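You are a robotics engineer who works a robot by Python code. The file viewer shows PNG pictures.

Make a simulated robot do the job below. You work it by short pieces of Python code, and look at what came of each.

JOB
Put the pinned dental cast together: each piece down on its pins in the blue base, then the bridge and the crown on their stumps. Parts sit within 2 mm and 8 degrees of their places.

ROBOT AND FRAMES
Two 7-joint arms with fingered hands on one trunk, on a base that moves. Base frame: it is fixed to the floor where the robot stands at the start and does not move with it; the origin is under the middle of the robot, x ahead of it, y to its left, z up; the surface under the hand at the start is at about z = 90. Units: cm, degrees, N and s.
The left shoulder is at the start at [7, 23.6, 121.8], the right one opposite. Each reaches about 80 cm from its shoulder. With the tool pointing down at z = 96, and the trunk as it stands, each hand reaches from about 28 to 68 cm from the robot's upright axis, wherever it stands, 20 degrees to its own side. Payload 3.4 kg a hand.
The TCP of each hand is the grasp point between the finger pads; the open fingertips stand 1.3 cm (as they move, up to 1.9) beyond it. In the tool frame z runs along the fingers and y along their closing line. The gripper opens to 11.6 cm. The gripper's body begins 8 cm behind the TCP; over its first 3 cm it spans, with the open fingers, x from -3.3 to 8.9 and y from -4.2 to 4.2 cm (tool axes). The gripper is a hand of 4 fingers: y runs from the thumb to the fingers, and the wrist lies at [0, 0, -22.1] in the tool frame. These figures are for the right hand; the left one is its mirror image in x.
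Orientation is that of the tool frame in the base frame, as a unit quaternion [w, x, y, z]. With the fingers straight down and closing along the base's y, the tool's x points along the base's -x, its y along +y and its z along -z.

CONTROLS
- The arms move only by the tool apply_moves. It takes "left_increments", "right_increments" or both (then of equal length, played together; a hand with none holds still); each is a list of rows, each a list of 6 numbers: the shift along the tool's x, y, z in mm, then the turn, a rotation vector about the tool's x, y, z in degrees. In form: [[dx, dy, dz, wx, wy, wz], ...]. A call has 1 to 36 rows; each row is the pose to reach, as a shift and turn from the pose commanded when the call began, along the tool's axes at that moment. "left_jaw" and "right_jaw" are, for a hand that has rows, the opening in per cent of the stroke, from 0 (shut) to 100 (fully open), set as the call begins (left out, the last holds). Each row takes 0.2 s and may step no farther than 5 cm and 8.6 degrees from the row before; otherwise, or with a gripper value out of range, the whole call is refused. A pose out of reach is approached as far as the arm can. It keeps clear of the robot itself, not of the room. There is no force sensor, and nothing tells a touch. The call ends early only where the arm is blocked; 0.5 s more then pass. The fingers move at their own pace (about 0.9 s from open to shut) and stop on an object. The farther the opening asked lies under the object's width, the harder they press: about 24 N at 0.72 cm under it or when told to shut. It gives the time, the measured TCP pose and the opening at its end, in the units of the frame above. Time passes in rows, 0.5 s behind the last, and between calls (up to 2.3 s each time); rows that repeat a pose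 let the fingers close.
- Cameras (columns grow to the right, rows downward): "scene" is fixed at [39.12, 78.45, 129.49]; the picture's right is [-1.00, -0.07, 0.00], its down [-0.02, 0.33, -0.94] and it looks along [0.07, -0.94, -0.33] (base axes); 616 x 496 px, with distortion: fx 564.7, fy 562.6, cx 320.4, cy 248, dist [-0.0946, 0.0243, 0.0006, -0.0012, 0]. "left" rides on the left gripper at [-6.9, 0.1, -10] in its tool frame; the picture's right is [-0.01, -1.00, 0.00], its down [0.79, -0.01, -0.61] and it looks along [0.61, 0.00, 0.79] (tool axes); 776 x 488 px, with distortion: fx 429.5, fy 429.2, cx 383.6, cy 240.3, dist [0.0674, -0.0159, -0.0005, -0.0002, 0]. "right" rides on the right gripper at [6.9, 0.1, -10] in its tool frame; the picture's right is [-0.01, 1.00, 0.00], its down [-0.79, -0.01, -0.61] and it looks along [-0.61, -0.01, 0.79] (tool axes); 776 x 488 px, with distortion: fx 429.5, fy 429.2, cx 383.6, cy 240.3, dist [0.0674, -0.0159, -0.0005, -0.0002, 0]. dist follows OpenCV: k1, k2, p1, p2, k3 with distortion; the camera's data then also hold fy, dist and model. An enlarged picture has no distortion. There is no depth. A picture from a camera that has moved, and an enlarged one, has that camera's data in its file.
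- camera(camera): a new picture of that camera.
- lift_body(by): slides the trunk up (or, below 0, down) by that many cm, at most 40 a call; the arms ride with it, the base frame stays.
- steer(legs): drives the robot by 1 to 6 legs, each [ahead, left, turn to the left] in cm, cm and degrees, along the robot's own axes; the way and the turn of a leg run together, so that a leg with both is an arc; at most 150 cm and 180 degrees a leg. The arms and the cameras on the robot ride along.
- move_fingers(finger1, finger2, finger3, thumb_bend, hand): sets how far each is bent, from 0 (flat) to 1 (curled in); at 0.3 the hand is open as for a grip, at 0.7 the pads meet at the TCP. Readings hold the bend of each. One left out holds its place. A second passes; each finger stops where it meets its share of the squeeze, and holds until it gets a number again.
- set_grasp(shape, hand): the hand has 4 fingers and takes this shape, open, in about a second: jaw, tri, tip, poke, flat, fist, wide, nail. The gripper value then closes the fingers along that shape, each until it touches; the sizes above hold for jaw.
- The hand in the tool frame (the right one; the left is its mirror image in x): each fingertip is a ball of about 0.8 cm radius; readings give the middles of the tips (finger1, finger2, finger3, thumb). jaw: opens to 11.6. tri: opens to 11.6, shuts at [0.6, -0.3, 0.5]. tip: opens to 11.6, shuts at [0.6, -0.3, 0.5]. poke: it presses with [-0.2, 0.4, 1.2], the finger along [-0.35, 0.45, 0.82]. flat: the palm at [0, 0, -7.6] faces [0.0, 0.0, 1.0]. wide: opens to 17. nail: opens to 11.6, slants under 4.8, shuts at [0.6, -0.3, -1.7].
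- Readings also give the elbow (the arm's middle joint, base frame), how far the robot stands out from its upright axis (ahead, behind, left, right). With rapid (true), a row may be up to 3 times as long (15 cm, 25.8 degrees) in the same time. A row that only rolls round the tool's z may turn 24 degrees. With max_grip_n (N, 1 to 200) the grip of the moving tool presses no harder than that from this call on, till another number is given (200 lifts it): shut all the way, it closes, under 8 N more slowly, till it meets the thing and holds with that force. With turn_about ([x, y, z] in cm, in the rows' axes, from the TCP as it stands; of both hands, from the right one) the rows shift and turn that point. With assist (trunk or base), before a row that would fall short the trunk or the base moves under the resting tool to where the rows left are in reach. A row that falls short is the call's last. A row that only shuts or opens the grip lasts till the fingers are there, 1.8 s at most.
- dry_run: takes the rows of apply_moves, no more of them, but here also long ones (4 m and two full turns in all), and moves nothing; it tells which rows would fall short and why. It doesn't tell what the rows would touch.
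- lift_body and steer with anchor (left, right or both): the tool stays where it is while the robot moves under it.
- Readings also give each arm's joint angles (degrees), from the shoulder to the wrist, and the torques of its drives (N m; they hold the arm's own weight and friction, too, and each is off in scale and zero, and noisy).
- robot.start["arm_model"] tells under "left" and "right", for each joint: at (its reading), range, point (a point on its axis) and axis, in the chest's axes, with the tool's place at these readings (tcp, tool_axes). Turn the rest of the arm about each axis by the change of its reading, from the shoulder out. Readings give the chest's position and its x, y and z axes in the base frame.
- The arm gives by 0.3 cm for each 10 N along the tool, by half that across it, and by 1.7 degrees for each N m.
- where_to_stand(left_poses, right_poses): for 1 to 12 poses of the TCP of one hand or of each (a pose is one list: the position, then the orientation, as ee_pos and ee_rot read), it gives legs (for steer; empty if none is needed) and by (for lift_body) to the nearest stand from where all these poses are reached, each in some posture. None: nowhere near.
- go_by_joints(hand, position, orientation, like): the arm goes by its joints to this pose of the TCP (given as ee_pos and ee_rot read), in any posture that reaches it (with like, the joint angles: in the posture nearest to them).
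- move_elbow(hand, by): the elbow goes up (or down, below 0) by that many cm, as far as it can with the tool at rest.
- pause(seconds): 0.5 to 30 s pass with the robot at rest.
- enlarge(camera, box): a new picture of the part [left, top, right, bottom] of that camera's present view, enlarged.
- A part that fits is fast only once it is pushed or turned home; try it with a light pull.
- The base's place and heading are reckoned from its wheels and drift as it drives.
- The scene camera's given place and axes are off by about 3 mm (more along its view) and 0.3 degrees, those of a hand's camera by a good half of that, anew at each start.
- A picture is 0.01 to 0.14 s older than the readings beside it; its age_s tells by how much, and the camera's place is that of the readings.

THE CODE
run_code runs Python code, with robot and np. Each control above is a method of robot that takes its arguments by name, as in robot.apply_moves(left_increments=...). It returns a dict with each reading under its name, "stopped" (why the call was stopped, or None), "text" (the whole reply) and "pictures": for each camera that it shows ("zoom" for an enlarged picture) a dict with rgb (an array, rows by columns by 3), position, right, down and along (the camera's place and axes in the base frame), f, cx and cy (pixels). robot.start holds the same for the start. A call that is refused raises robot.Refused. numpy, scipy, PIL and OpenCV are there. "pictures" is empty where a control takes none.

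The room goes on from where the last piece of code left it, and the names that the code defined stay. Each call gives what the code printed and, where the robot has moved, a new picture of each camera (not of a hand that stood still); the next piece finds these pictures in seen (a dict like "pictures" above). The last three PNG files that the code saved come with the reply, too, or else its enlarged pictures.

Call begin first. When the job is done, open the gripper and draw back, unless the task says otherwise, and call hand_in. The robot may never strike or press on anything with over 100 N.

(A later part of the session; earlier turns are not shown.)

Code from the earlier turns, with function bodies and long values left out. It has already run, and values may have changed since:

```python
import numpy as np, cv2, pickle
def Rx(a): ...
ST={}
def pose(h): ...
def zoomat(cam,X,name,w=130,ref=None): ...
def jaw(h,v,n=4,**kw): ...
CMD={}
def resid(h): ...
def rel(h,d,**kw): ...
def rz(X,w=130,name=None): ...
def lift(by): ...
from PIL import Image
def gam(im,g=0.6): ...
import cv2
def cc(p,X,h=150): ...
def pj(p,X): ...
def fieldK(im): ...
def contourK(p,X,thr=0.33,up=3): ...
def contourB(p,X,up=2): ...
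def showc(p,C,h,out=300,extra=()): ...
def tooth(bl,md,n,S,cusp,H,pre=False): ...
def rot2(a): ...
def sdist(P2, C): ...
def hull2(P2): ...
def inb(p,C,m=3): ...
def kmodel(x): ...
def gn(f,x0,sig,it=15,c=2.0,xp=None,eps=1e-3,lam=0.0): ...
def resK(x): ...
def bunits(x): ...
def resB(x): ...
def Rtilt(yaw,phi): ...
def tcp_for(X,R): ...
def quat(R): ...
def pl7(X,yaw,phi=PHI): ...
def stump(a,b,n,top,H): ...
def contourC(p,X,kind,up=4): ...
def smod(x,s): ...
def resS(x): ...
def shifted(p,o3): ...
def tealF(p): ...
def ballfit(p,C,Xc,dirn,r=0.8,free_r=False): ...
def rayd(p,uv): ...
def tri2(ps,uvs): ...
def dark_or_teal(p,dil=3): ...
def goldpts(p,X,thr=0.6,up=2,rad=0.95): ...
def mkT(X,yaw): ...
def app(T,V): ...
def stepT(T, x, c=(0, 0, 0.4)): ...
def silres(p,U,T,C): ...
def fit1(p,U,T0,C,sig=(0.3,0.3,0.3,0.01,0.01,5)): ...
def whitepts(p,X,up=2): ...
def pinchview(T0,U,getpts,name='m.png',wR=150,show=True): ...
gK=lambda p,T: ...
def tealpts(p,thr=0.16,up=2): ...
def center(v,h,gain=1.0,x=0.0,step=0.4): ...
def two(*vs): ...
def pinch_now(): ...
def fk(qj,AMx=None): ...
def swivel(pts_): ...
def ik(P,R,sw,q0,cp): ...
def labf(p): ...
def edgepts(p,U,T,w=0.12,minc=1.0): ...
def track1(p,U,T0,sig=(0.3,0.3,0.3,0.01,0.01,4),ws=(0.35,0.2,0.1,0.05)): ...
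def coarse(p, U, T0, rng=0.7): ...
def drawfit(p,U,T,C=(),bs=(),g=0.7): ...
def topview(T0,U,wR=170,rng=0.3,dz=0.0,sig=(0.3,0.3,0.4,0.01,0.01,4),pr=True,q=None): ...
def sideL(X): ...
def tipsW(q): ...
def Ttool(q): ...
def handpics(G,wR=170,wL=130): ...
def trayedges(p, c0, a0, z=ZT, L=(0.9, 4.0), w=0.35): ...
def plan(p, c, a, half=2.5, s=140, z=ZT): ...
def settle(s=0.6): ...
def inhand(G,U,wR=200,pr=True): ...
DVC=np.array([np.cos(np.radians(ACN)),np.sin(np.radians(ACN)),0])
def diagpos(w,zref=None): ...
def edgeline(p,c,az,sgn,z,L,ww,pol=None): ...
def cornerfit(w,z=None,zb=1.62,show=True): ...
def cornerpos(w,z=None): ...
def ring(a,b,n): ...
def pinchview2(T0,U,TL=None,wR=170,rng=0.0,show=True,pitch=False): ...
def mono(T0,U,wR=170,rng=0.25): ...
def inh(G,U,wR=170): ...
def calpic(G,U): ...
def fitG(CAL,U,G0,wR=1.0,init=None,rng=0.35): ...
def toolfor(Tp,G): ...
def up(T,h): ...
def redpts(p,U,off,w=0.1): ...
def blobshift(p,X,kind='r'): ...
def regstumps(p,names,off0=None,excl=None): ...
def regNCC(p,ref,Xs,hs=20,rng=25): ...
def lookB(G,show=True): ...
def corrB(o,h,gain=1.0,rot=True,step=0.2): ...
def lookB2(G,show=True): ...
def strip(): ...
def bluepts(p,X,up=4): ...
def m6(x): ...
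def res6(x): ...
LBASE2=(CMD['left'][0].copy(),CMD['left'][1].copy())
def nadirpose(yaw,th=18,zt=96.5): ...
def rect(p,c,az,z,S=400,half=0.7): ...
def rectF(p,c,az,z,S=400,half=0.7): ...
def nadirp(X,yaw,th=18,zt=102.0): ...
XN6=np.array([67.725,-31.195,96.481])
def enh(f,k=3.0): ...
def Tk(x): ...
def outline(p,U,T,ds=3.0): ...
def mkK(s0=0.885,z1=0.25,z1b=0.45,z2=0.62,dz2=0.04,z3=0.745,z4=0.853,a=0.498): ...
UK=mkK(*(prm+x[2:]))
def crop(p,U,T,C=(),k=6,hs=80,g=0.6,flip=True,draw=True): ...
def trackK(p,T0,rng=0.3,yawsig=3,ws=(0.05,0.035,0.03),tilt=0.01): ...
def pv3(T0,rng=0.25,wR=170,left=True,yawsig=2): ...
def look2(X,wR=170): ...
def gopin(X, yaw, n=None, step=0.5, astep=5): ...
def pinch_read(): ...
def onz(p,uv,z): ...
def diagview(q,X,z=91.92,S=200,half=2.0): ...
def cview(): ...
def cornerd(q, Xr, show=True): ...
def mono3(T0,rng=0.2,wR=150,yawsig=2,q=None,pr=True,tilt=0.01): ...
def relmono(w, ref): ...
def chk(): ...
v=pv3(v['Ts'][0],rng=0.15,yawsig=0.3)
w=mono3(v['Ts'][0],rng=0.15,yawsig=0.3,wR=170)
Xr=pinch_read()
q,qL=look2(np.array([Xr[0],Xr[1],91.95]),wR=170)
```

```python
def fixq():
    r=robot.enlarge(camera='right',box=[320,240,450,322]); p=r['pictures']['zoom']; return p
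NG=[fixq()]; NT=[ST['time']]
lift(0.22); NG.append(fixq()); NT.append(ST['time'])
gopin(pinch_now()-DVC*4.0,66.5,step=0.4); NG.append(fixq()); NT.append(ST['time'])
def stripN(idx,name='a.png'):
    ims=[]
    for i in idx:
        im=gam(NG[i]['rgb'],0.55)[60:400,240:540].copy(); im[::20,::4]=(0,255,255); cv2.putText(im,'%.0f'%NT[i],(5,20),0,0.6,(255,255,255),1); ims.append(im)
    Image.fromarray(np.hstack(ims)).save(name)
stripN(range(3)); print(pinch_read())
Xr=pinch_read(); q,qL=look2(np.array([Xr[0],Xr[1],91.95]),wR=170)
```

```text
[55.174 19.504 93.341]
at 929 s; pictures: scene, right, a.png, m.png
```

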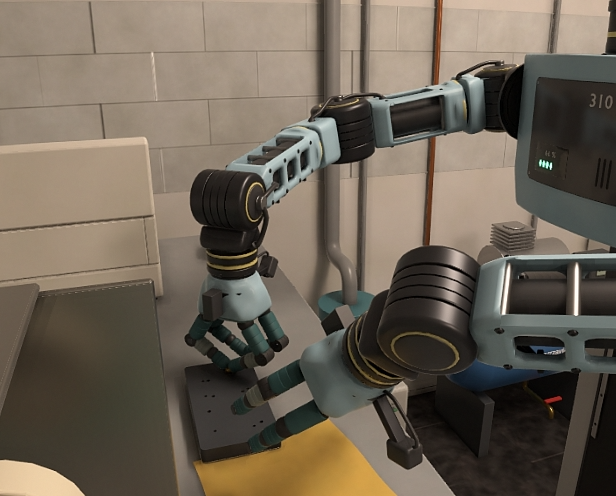

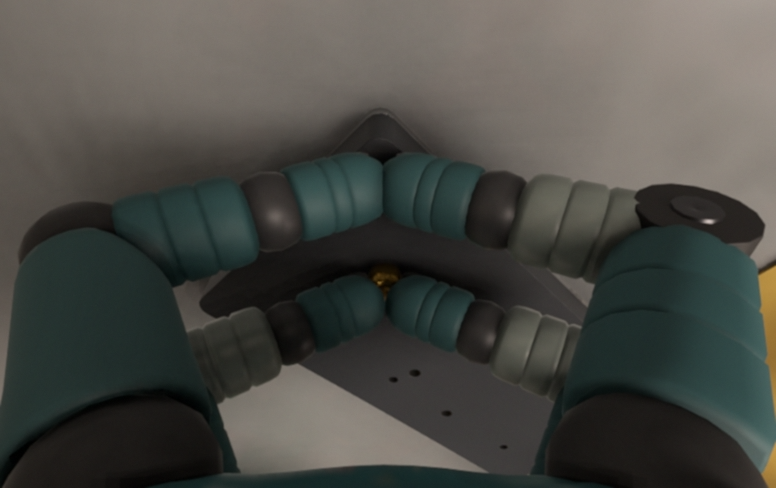

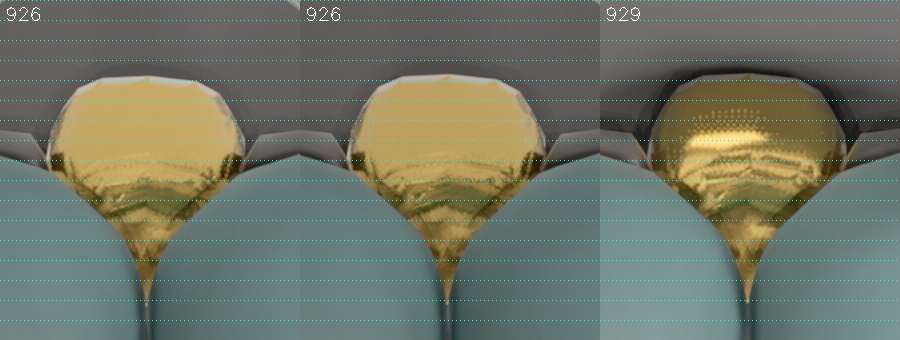

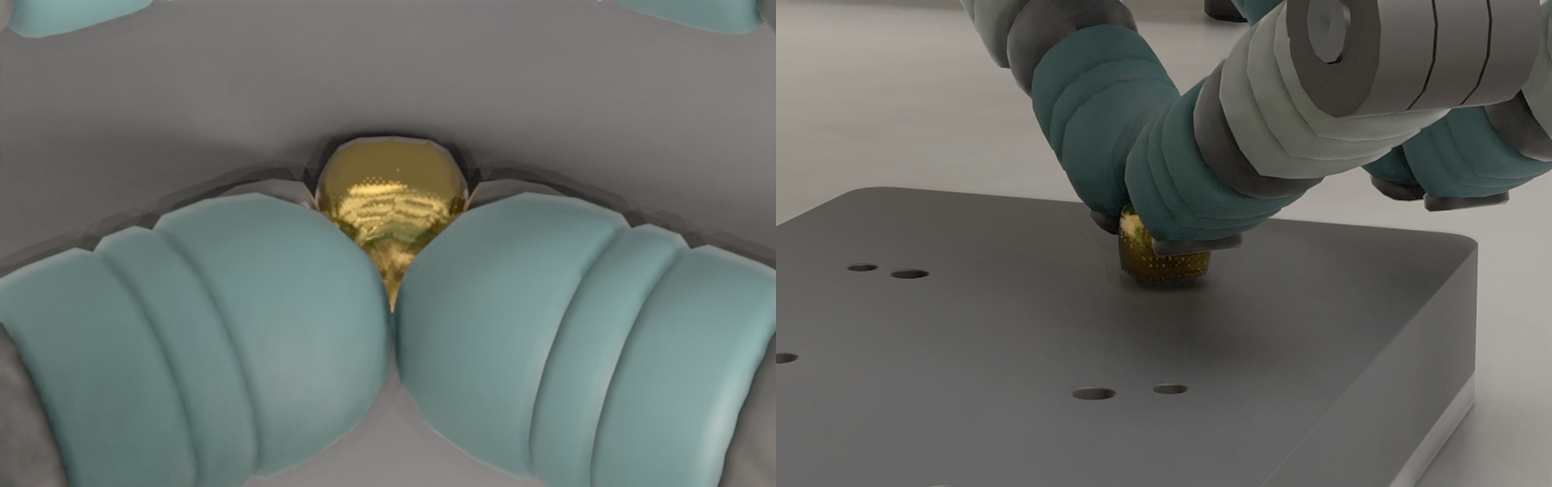

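```python
lift(0.3); NG.append(fixq()); NT.append(ST['time'])
X0=pinch_now().copy()
gopin(X0+[0,0.5,0.05],128,astep=4); NG.append(fixq()); NT.append(ST['time'])
gopin(X0+[0,1.0,0.05],188.5,astep=4); NG.append(fixq()); NT.append(ST['time']); print(pinch_read())
settle(10); NG.append(fixq()); NT.append(ST['time'])
for k in range(2):
    gopin(X0+[-0.6,3.0,0.05],188.5,step=0.7); gopin(X0+[0,1.0,0.05],188.5,step=0.7)
NG.append(fixq()); NT.append(ST['time'])
stripN([0,3,4,5,6,7]); print(pinch_read())
Xr=pinch_read(); q,qL=look2(np.array([Xr[0],Xr[1],92.3]),wR=170)
```

```text
[55.257 20.427 93.949]
[55.211 20.489 93.741]
at 951 s; pictures: scene, right, a.png, m.png
```

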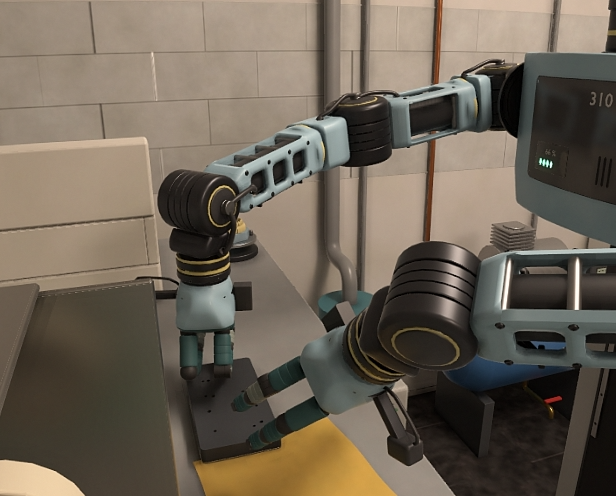

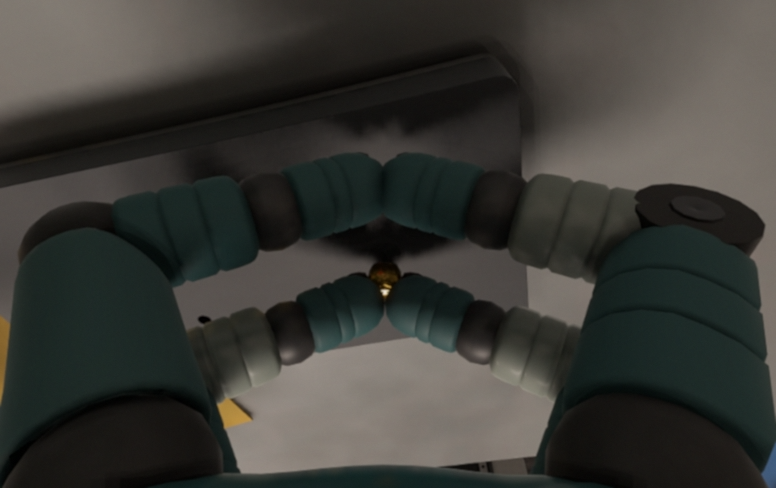

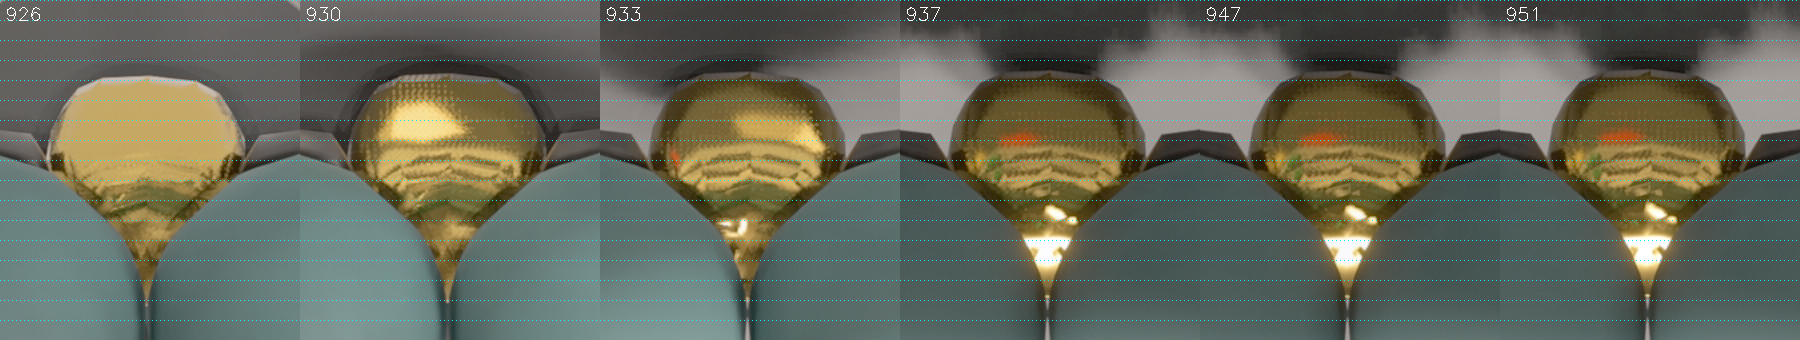

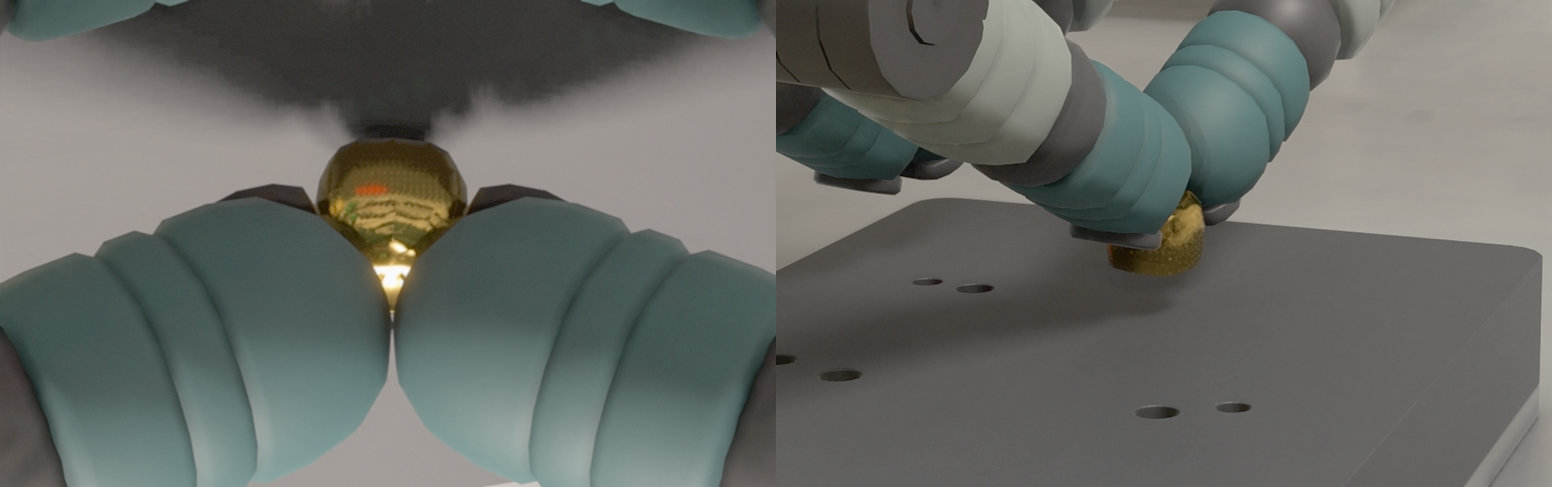

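```python
n0=len(NG)
for rep in range(5):
    for k in range(3):
        gopin(X0+[-0.8,3.2,0.12],188.5,step=1.2); gopin(X0+[0.6,-0.5,0.12],188.5,step=1.3)
    settle(4); NG.append(fixq()); NT.append(ST['time'])
stripN(range(n0-1,len(NG))); print(pinch_read(),ST['right_fingertips'])
Xr=pinch_read(); q,qL=look2(np.array([Xr[0],Xr[1],92.3]),wR=170)
```

```text
[55.763 18.8   93.775] [[1.85, 0.6, -1.82], [-1.87, 0.79, -1.78], [-1.89, -0.73, -1.69], [1.9, -0.58, -1.87]]
at 1019 s; pictures: scene, right, a.png, m.png
```

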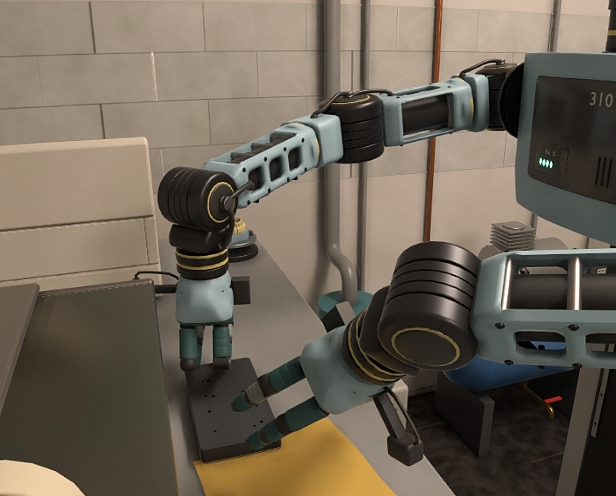

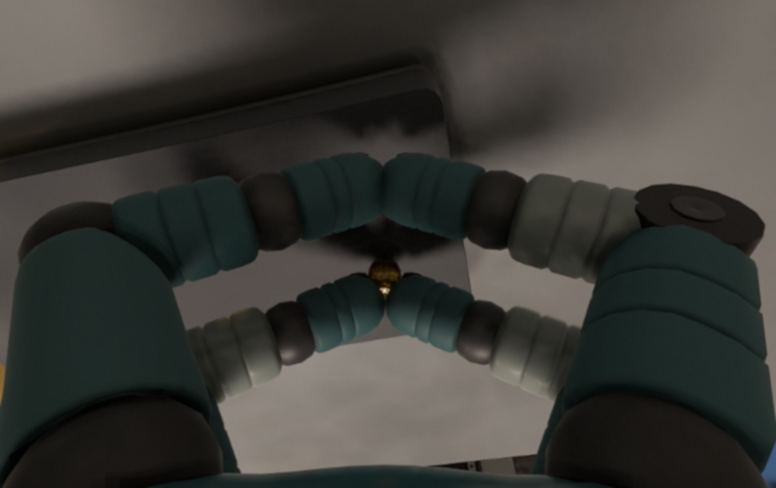

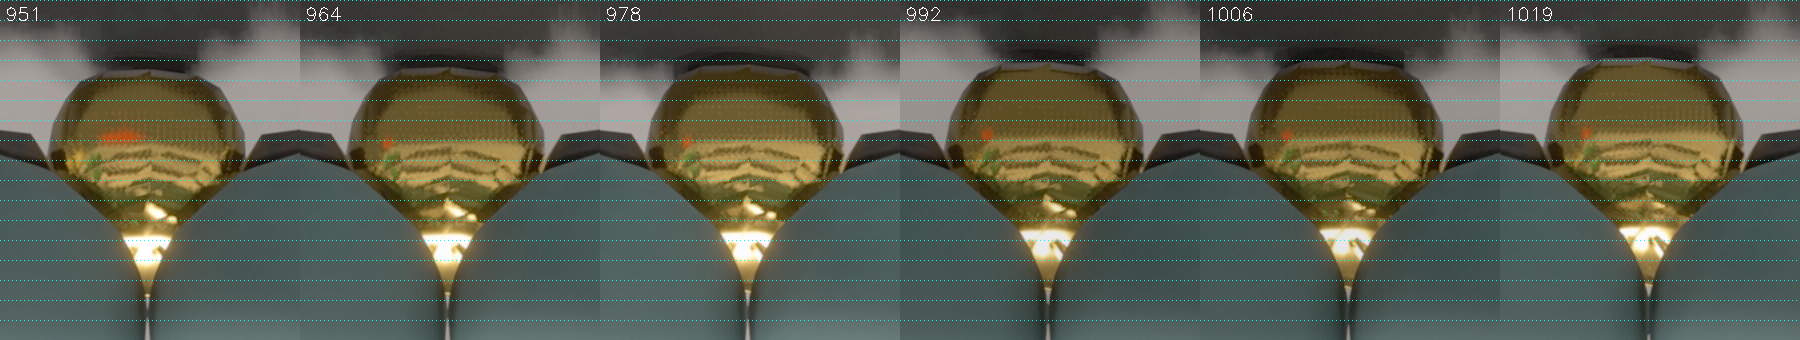

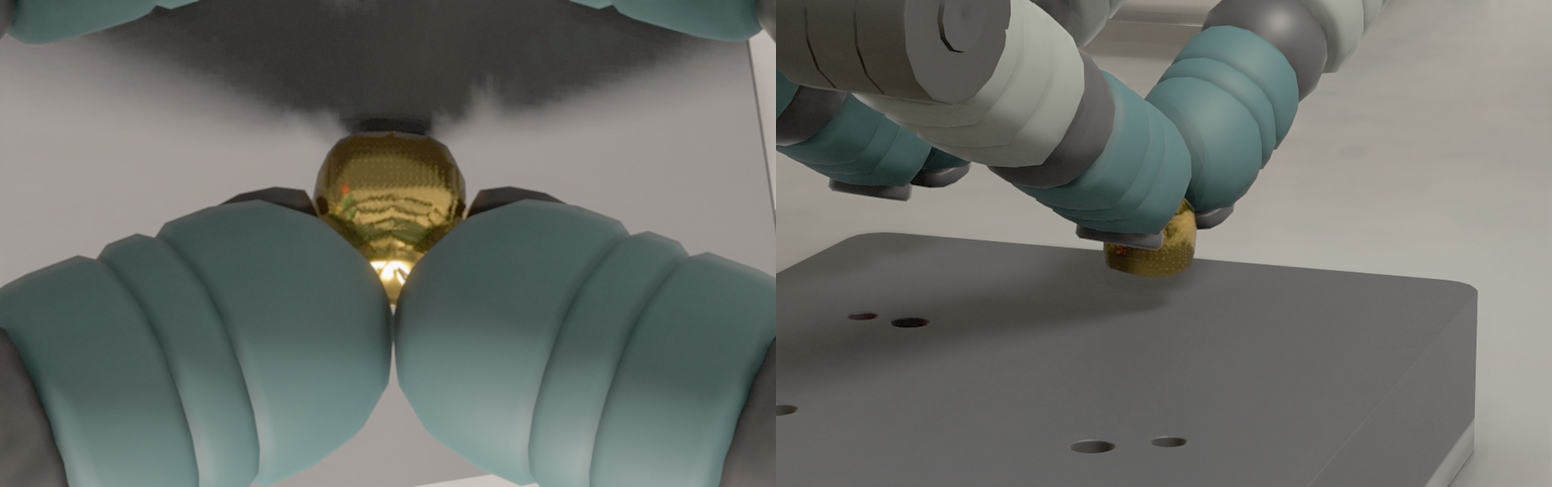

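```python
gopin(X0+[0,1.0,0.05],188.5,step=0.5); settle(0.5); print(pinch_read())
lift(-0.3); settle(0.5); print(pinch_read())
Xr=pinch_read(); q,qL=look2(np.array([Xr[0],Xr[1],92.0]),wR=170)
```

```text
[55.183 20.56  93.585]
[55.043 20.56  93.375]
at 1022 s; pictures: scene, right, m.png
```

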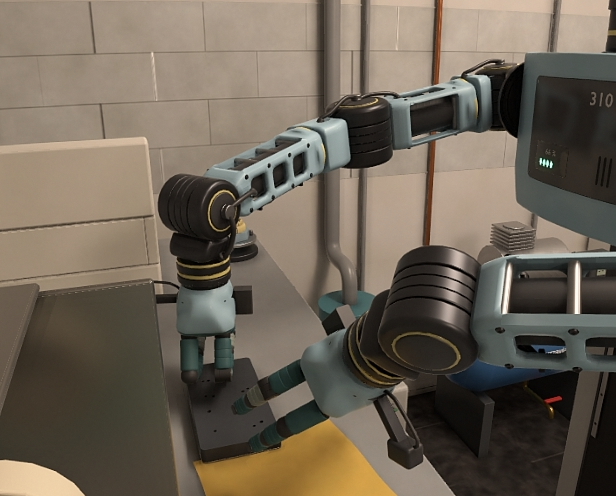

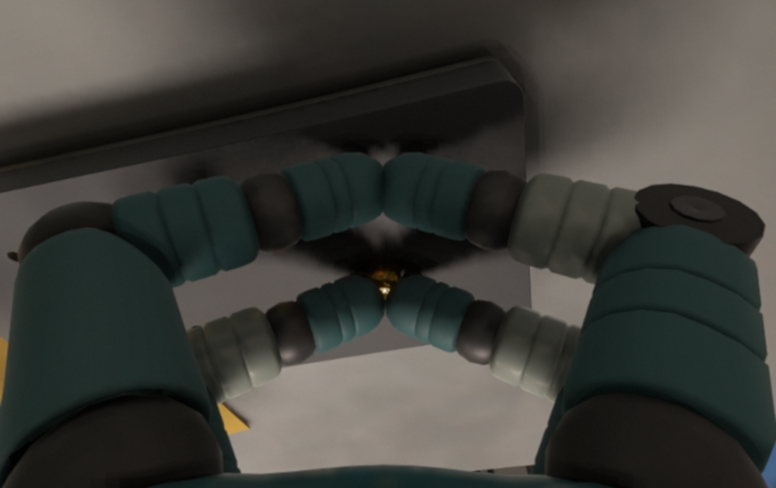

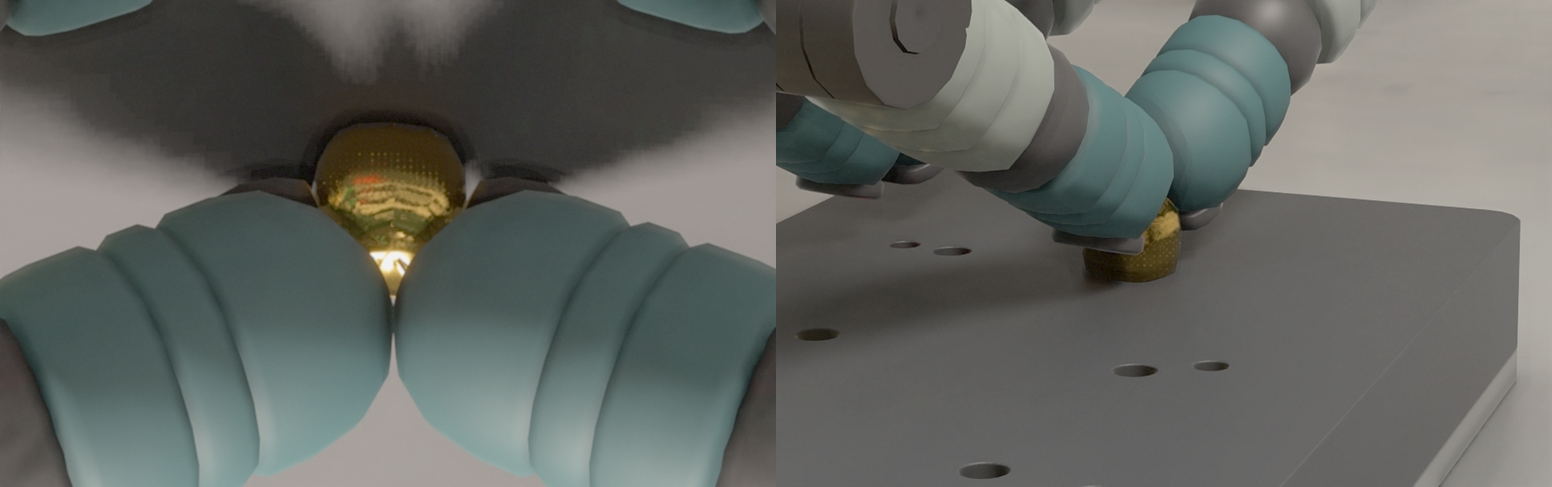

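```python
lift(-0.05); jaw('right',6,n=4); jaw('right',11,n=3); settle(0.5)
Xr=pinch_read(); Rr=pose('right')[1]; yh=np.degrees(np.arctan2(-Rr[1,0],-Rr[0,0]))%360; print(Xr,yh)
TC=mkT(np.array([Xr[0]+0.08,Xr[1],91.92]),yh+90-2.5)
v=pv3(TC,rng=0.2,yawsig=0.3)
qf=fixq(); Image.fromarray(cv2.resize(gam(qf['rgb'],0.55)[60:400,200:580],None,fx=2.6,fy=2.6,interpolation=cv2.INTER_CUBIC)).save('a.png')
```

```text
jaw 6 w 0.65 [[1.87, 1.16, -1.67], [-1.88, 1.22, -1.79], [-1.9, -1.25, -1.73], [1.89, -1.06, -1.69]] [0.73, 0.73, 0.73, 0.48] [56.93, 20.88, 91.62]
jaw 11 w 1.22 [[1.94, 1.38, -1.67], [-1.87, 1.35, -1.78], [-1.88, -1.41, -1.7], [1.87, -1.37, -1.7]] [0.71, 0.71, 0.71, 0.48] [56.94, 20.88, 91.62]
[55.053 20.56  93.375] 189.75635955087114
part [55.04 20.41 91.78] yaw -82.7 balls [[0.188, 1.436, 1.589], [0.21, -1.465, 1.589]] t 1025.6
at 1026 s; pictures: scene, right, m.png, a.png
```

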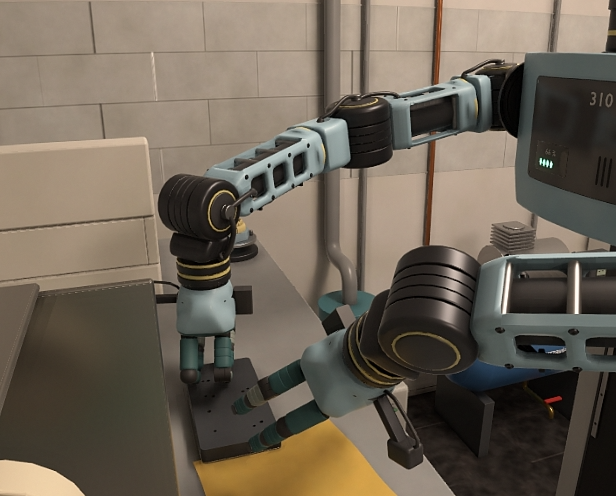

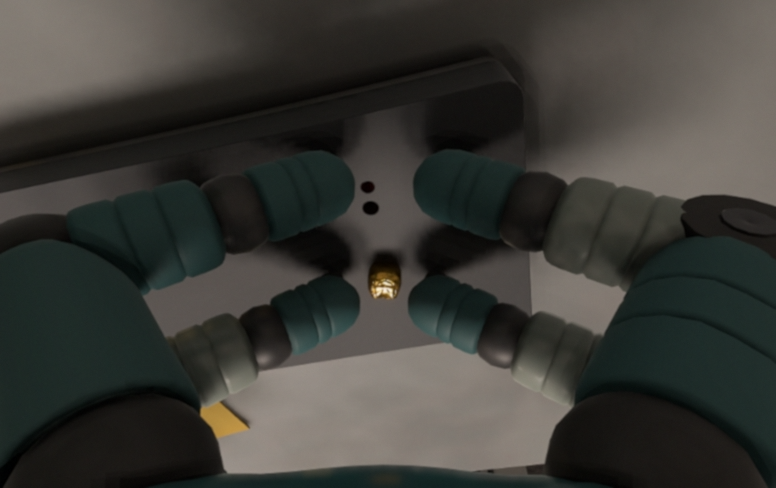

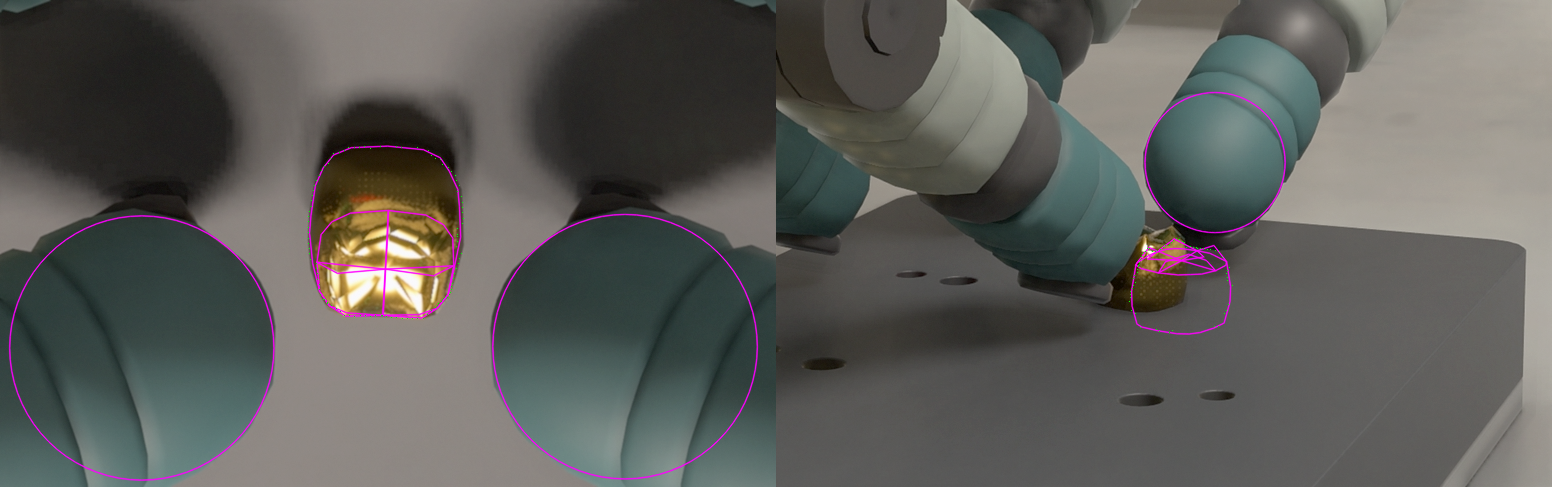

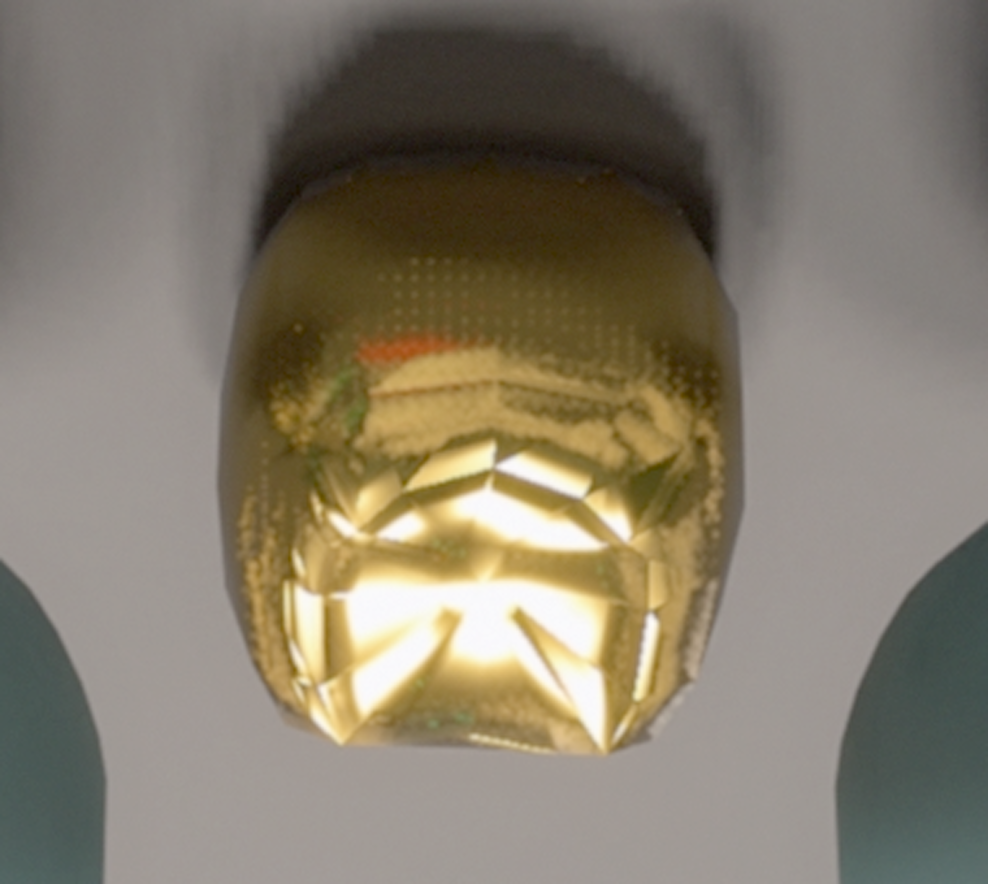

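```python
LOFF=[np.zeros(3)]
qL=v['qL']; sc=np.dot(TC[:3,3]-qL['position'],qL['along'])/qL['f']
LOFF[0]=(v['Ts'][1][:3,3]-v['Ts'][0][:3,3])+(44*qL['right']+22*qL['down'])*sc; print(LOFF)
def pv4(T0,rng=0.15,wR=170,yawsig=0.3,rngL=0.1):
    Xc=app(T0,[0,0,0.4]); q=rz(Xc+[0,0,0.2],wR); qL=zoomat('left',Xc+[0,0,0.4],None,w=130)
    P,R,tw,dw=tipsW(q); uv=[]; ims=[]; Ts=[]
    near=1-int(np.argmin([np.linalg.norm(t-qL['position']) for t in tw]))
    for p in(q,qL):
        Ct=tealpts(p)
        if p is q: T,C,e=trackK(p,T0,rng,yawsig=yawsig)
        else:
            Ti=Ts[0].copy(); Ti[:3,3]+=LOFF[0]; T,C,e=trackK(p,Ti,rngL,yawsig=0.01)
        Ts.append(T); sh=0 if p is q else T[:3,3]-Ts[0][:3,3]
        bs=[ballfit(p,Ct,tw[i]+sh,dw[i]) if (p is q or i==near) else None for i in(0,1)]
        uv.append([pj(p,app(T,[0,0,0.4]))]+[b[0] if b else None for b in bs]); ims.append(drawfit(p,UK,T,C,bs))
    Xk=tri2((q,qL),(uv[0][0],uv[1][0])); base=Xk-np.array([0,0,0.4]); T=Ts[0].copy(); T[:3,3]=base
    o_=dict(T=T,q=q,qL=qL,uv=uv,ims=ims,Ts=Ts); two(o_)
    Bn=tri2((q,qL),(uv[0][1+near],uv[1][1+near]))
    def onh(uv_,z): d=rayd(q,uv_); return q['position']+d*(z-q['position'][2])/d[2]
    b0=onh(uv[0][0],Xk[2])-[0,0,0.4]; Bs=[onh(uv[0][1+i],Bn[2]) for i in(0,1)]
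    ey=R[:,1].copy(); ey[2]=0; ey/=np.linalg.norm(ey); ex=np.cross(ey,[0,0,-1.0]); Fm=np.stack([ex,ey,[0,0,1.0]],1)
    rel_=[Fm.T@(b-b0) for b in Bs]; yaw=np.degrees(np.arctan2(T[1,0],T[0,0]))
    print('part',np.round(base,2),'yaw %.1f'%yaw,'balls',[np.round(b,3).tolist() for b in rel_],'t',ST['time'])
    o_.update(rel=rel_,F=Fm); return o_
v=pv4(v['Ts'][0])
```

```text
[array([0.189, 0.279, 0.157])]
part [55.41 20.55 92.05] yaw -82.8 balls [[-0.057, 1.434, 1.317], [-0.038, -1.466, 1.317]] t 1025.6
at 1026 s; pictures: m.png
```

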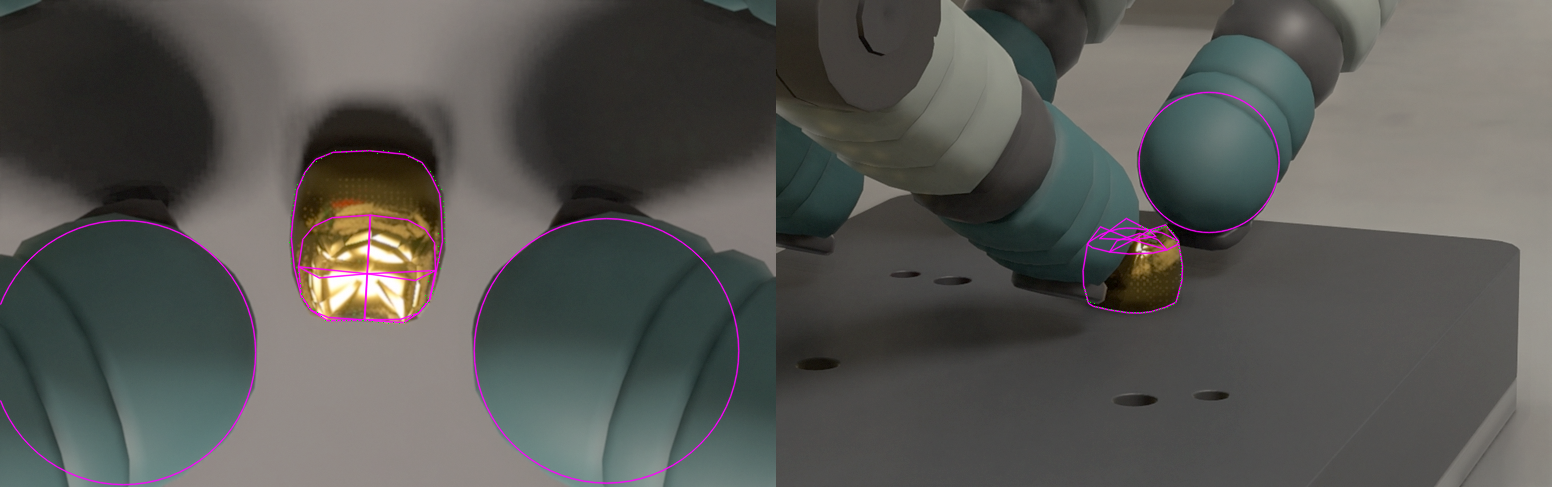

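```python
gopin(pinch_now()+v['F']@np.array([0.07,0.0,-0.1]),186.5,n=3); settle(0.5)
v=pv4(v['Ts'][0],rngL=0.2)
print(LBASE2, CMD['left'], pose('left')[0])
```

```text
part [55.46 20.52 92.  ] yaw -82.9 balls [[-0.038, 1.274, 1.227], [-0.027, -1.617, 1.227]] t 1027.1
(array([51.  , -9.8 , 99.43]), array([[ 0.455, -0.774,  0.441],
       [-0.553, -0.634, -0.541],
       [ 0.698,  0.002, -0.716]])) (array([44.23, 31.58, 97.06]), array([[ 0.455, -0.774,  0.441],
       [-0.553, -0.634, -0.541],
       [ 0.698,  0.002, -0.716]])) [44.   31.69 96.92]
at 1027 s; pictures: scene, m.png
```

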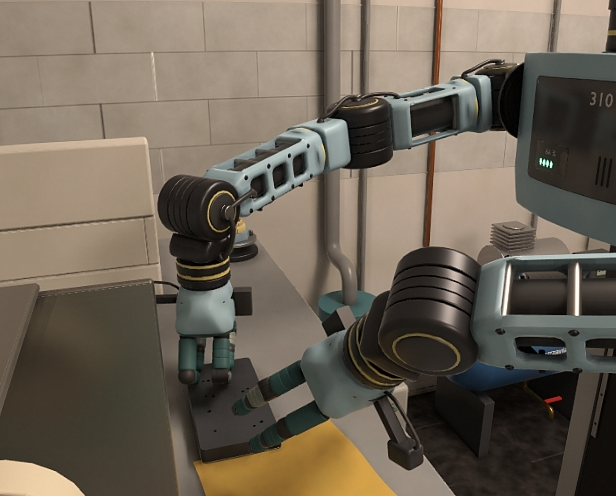

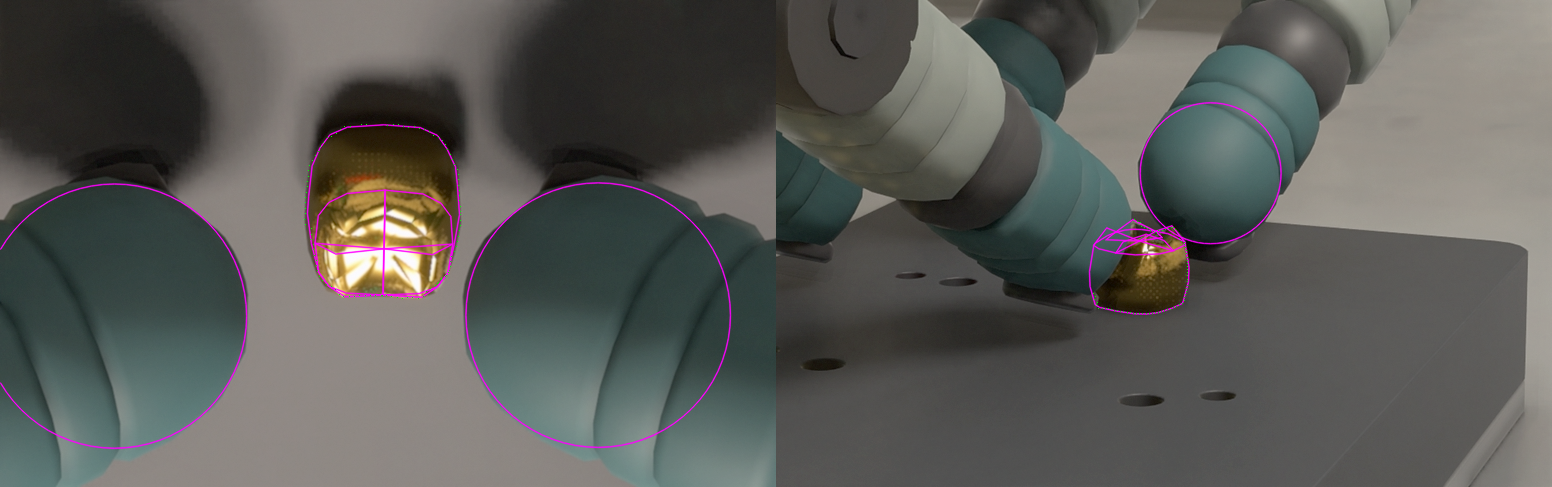

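```python
rel('right',v['F']@np.array([0.07,0.11,0.0]),step=0.4,quiet=True); settle(0.5)
v=pv4(v['Ts'][0],rngL=0.2)
```

```text
part [55.44 20.49 92.03] yaw -82.9 balls [[0.046, 1.494, 1.189], [0.051, -1.402, 1.189]] t 1028.3
at 1028 s; pictures: scene, m.png
```

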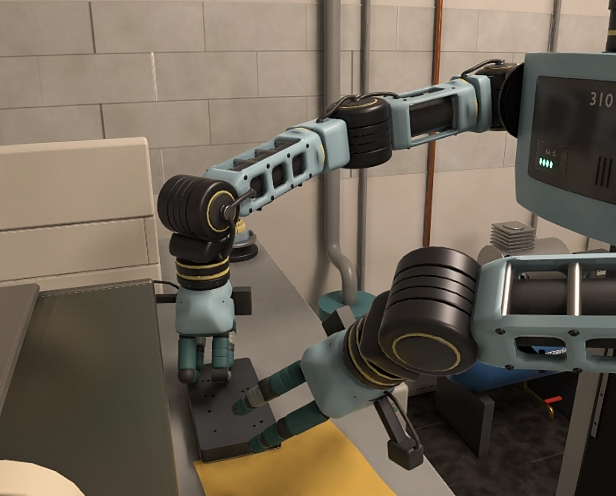

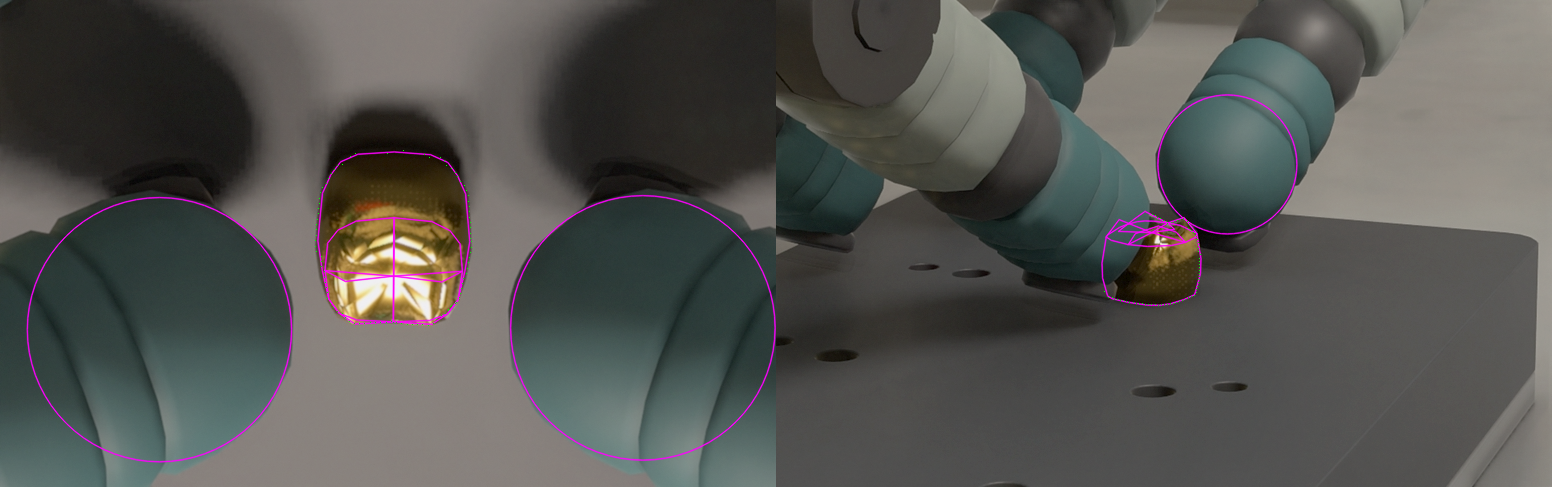

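```python
lift(-0.08); settle(0.5)
vpre=pv4(v['Ts'][0],rngL=0.15)
jaw('right',0,n=6,max_grip_n=6)
NG=[fixq()]; NT=[ST['time']]; Rtray=pose('right')[1].copy()
lift(0.6); NG.append(fixq()); NT.append(ST['time'])
settle(3); NG.append(fixq()); NT.append(ST['time'])
settle(3); NG.append(fixq()); NT.append(ST['time'])
stripN(range(4))
Xr=pinch_read(); print(Xr); q,qL=look2(np.array([Xr[0]+0.2,Xr[1],92.3]),wR=170)
```

```text
part [55.38 20.58 92.04] yaw -82.9 balls [[0.059, 1.505, 1.124], [0.06, -1.391, 1.124]] t 1029.5
jaw 0 w 0.0 [[1.9, 0.56, -1.84], [-1.94, 0.72, -1.78], [-1.95, -0.74, -1.8], [1.96, -0.59, -1.78]] [0.76, 0.75, 0.75, 0.55] [57.17, 20.7, 91.41]
[55.279 20.467 93.588]
at 1038 s; pictures: scene, right, left, a.png, m.png
```

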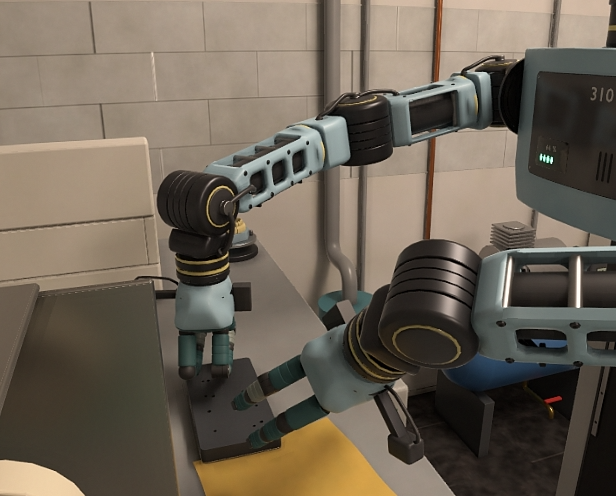

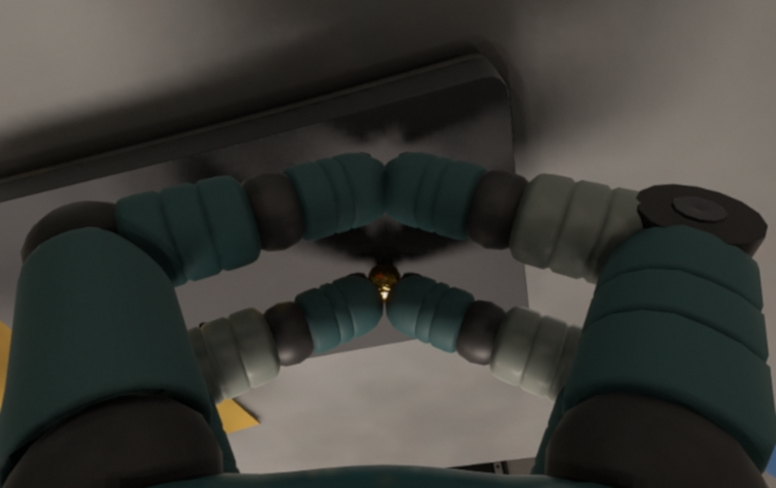

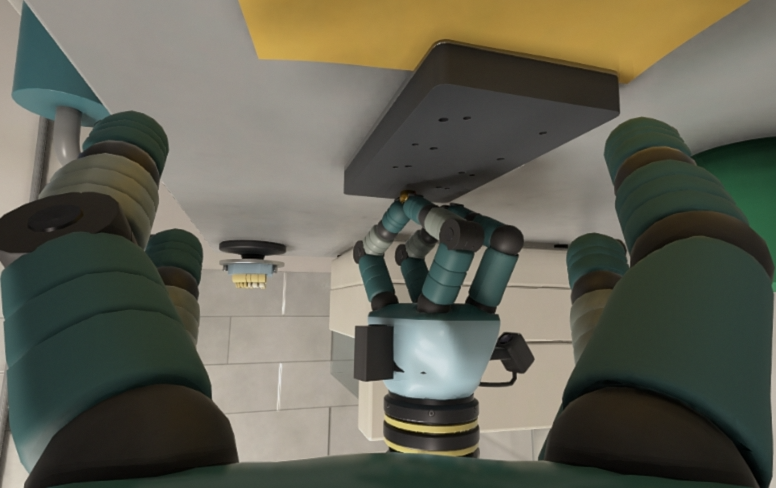

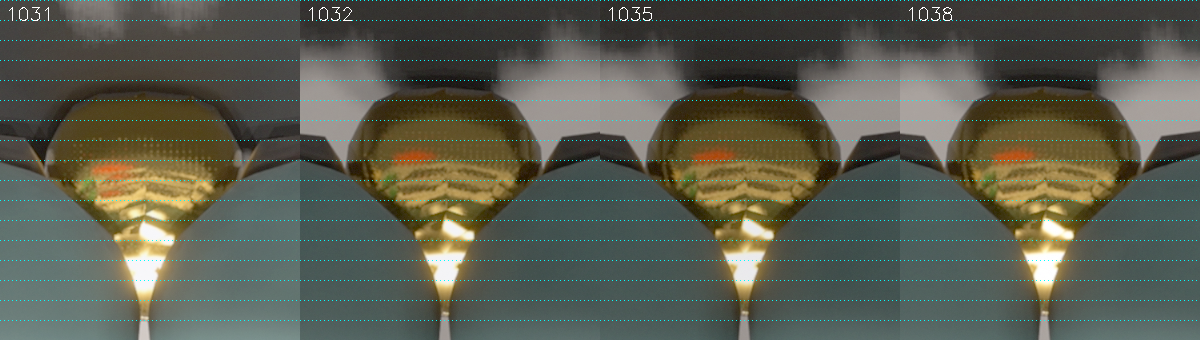

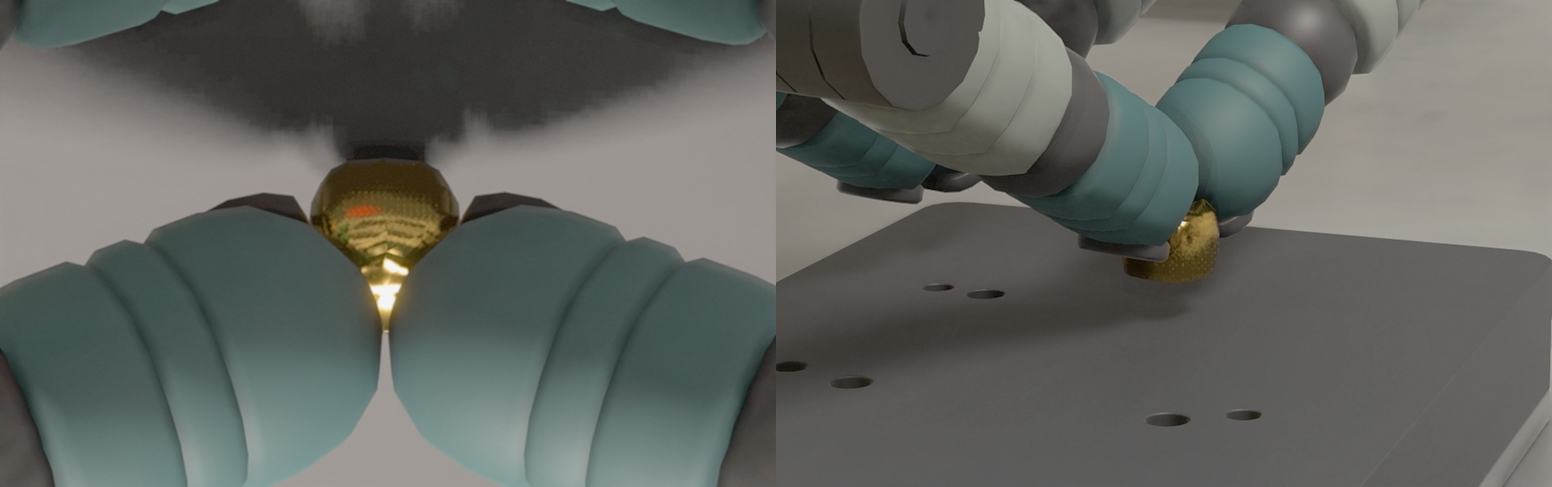

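```python
def outer_edge(p,T,w=0.04,zmax=0.3,sides=None,minc=0.8):
    C=edgepts(p,UK,T,w,minc=minc)
    return C
def selL(p,T,C):
    # side view: keep the base rim and the far-side wall, drop what the near nail covers
    Rz=T[:3,2]; c=pj(p,T[:3,3]); u=pj(p,T[:3,3]+Rz)-c; s=np.linalg.norm(u); u/=s; r=np.array([u[1],-u[0]])
    if r@(pj(p,T[:3,3]+np.array([-0.77,-0.64,0]))-c)<0: r=-r
    hh=(C-c)@u/s; rr=(C-c)@r/s
    return C[(hh<0.12)|((rr>0.35)&(hh<0.45))]
def selR(p,T,C):
    # top view: keep the distal rim in front of the nails
    c=pj(p,app(T,[0,0,0.0])); s=p['f']/np.dot(T[:3,3]-p['position'],p['along'])
    return C[C[:,1]<c[1]+0.02*s]
def trackP(p,T0,sel,rng=0.0,sig=(0.1,0.1,0.01,0.01,0.01),ws=(0.06,0.04,0.03)):
    T1=T0.copy()
    if rng:
        L=labf(p); O,sc=outline(p,UK,T0,ds=2); keep=np.isin(O[:,0],sel(p,T0,O[:,:2])[:,0]); O=O[keep]
        gx=cv2.Sobel(L,cv2.CV_32F,1,0); gy=cv2.Sobel(L,cv2.CV_32F,0,1); occ=p['_occ']; best=(-1,0,0); h,w=occ.shape; n=int(rng*sc)
        for dy in range(-n,n+1):
            for dx in range(-n,n+1):
                xi=np.clip(np.round(O[:,0]+dx).astype(int),0,w-1); yi=np.clip(np.round(O[:,1]+dy).astype(int),0,h-1)
                s=np.sqrt(np.linalg.norm(gx[yi,xi]*O[:,2:3]+gy[yi,xi]*O[:,3:4],axis=1))[~occ[yi,xi]].sum()
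                if s>best[0]: best=(s,dx,dy)
        T1[:3,3]+=(best[1]*p['right']+best[2]*p['down'])/sc
    x=np.zeros(5)
    def TT(x): return stepT(T1,np.r_[x[0]*p['right']+x[1]*p['down'],x[2:5]],c=(0,0,0.1))
    for w in ws:
        C=sel(p,TT(x),edgepts(p,UK,TT(x),w,minc=0.6))
        x,r,sd=gn(lambda x:silres(p,UK,TT(x),C),x,sig,it=6,xp=np.zeros(5),c=1.2)
    return TT(x),C,x,sd
# nominal pose in the tool: upright on the tray when the nails shut
Rk=mkT(np.zeros(3),-82.9)[:3,:3]; GK=np.eye(4); GK[:3,:3]=Rtray.T@Rk; GK[:3,3]=[-1.96,0,-1.77+1.35]
Tt=Ttool(q); Tr,Cr,xr,sdr=trackP(q,Tt@GK,selR,rng=0.2,sig=(0.1,0.1,0.01,0.01,2))
Ti=Tr.copy(); Ti[:3,3]+=LOFF[0]; Tl,Cl,xl,sdl=trackP(qL,Ti,selL,rng=0.3,sig=(0.1,0.1,3,3,0.01))
print(np.round(xr,2),np.round(sdr,2),np.round(xl,2),np.round(sdl,2)); GK=np.linalg.inv(Tt)@Tr; print(np.round(GK,3))
Image.fromarray(np.hstack([crop(q,UK,Tr,Cr,k=3,hs=130,flip=False),cv2.resize(crop(qL,UK,Tl,Cl,k=6,hs=70),(780,780))])).save('a.png')
TKT=mkT(XN6,-80.0)
pt,Rt=toolfor(up(TKT,2.0),GK); print(pt,np.degrees(np.arctan2(-Rt[1,0],-Rt[0,0]))%360,np.round(Rt[:,2],3),resid('right'))
```

```text
[0.   0.   0.   0.   0.34] [0.   0.   0.01 0.01 1.02] [-0.   -0.01  1.66 -0.12  0.  ] [0.   0.   0.68 0.55 0.01]
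[[-0.01   1.     0.006 -1.987]
 [ 1.     0.01  -0.004 -0.004]
 [-0.004  0.006 -1.    -0.44 ]
 [ 0.     0.     0.     1.   ]]
[ 69.681 -30.832  98.053] 190.57881466805767 [ 0.005  0.005 -1.   ] (array([-0.097,  0.163, -0.226]), array([ 0.248, -0.33 ,  1.524]))
at 1038 s; pictures: a.png
```

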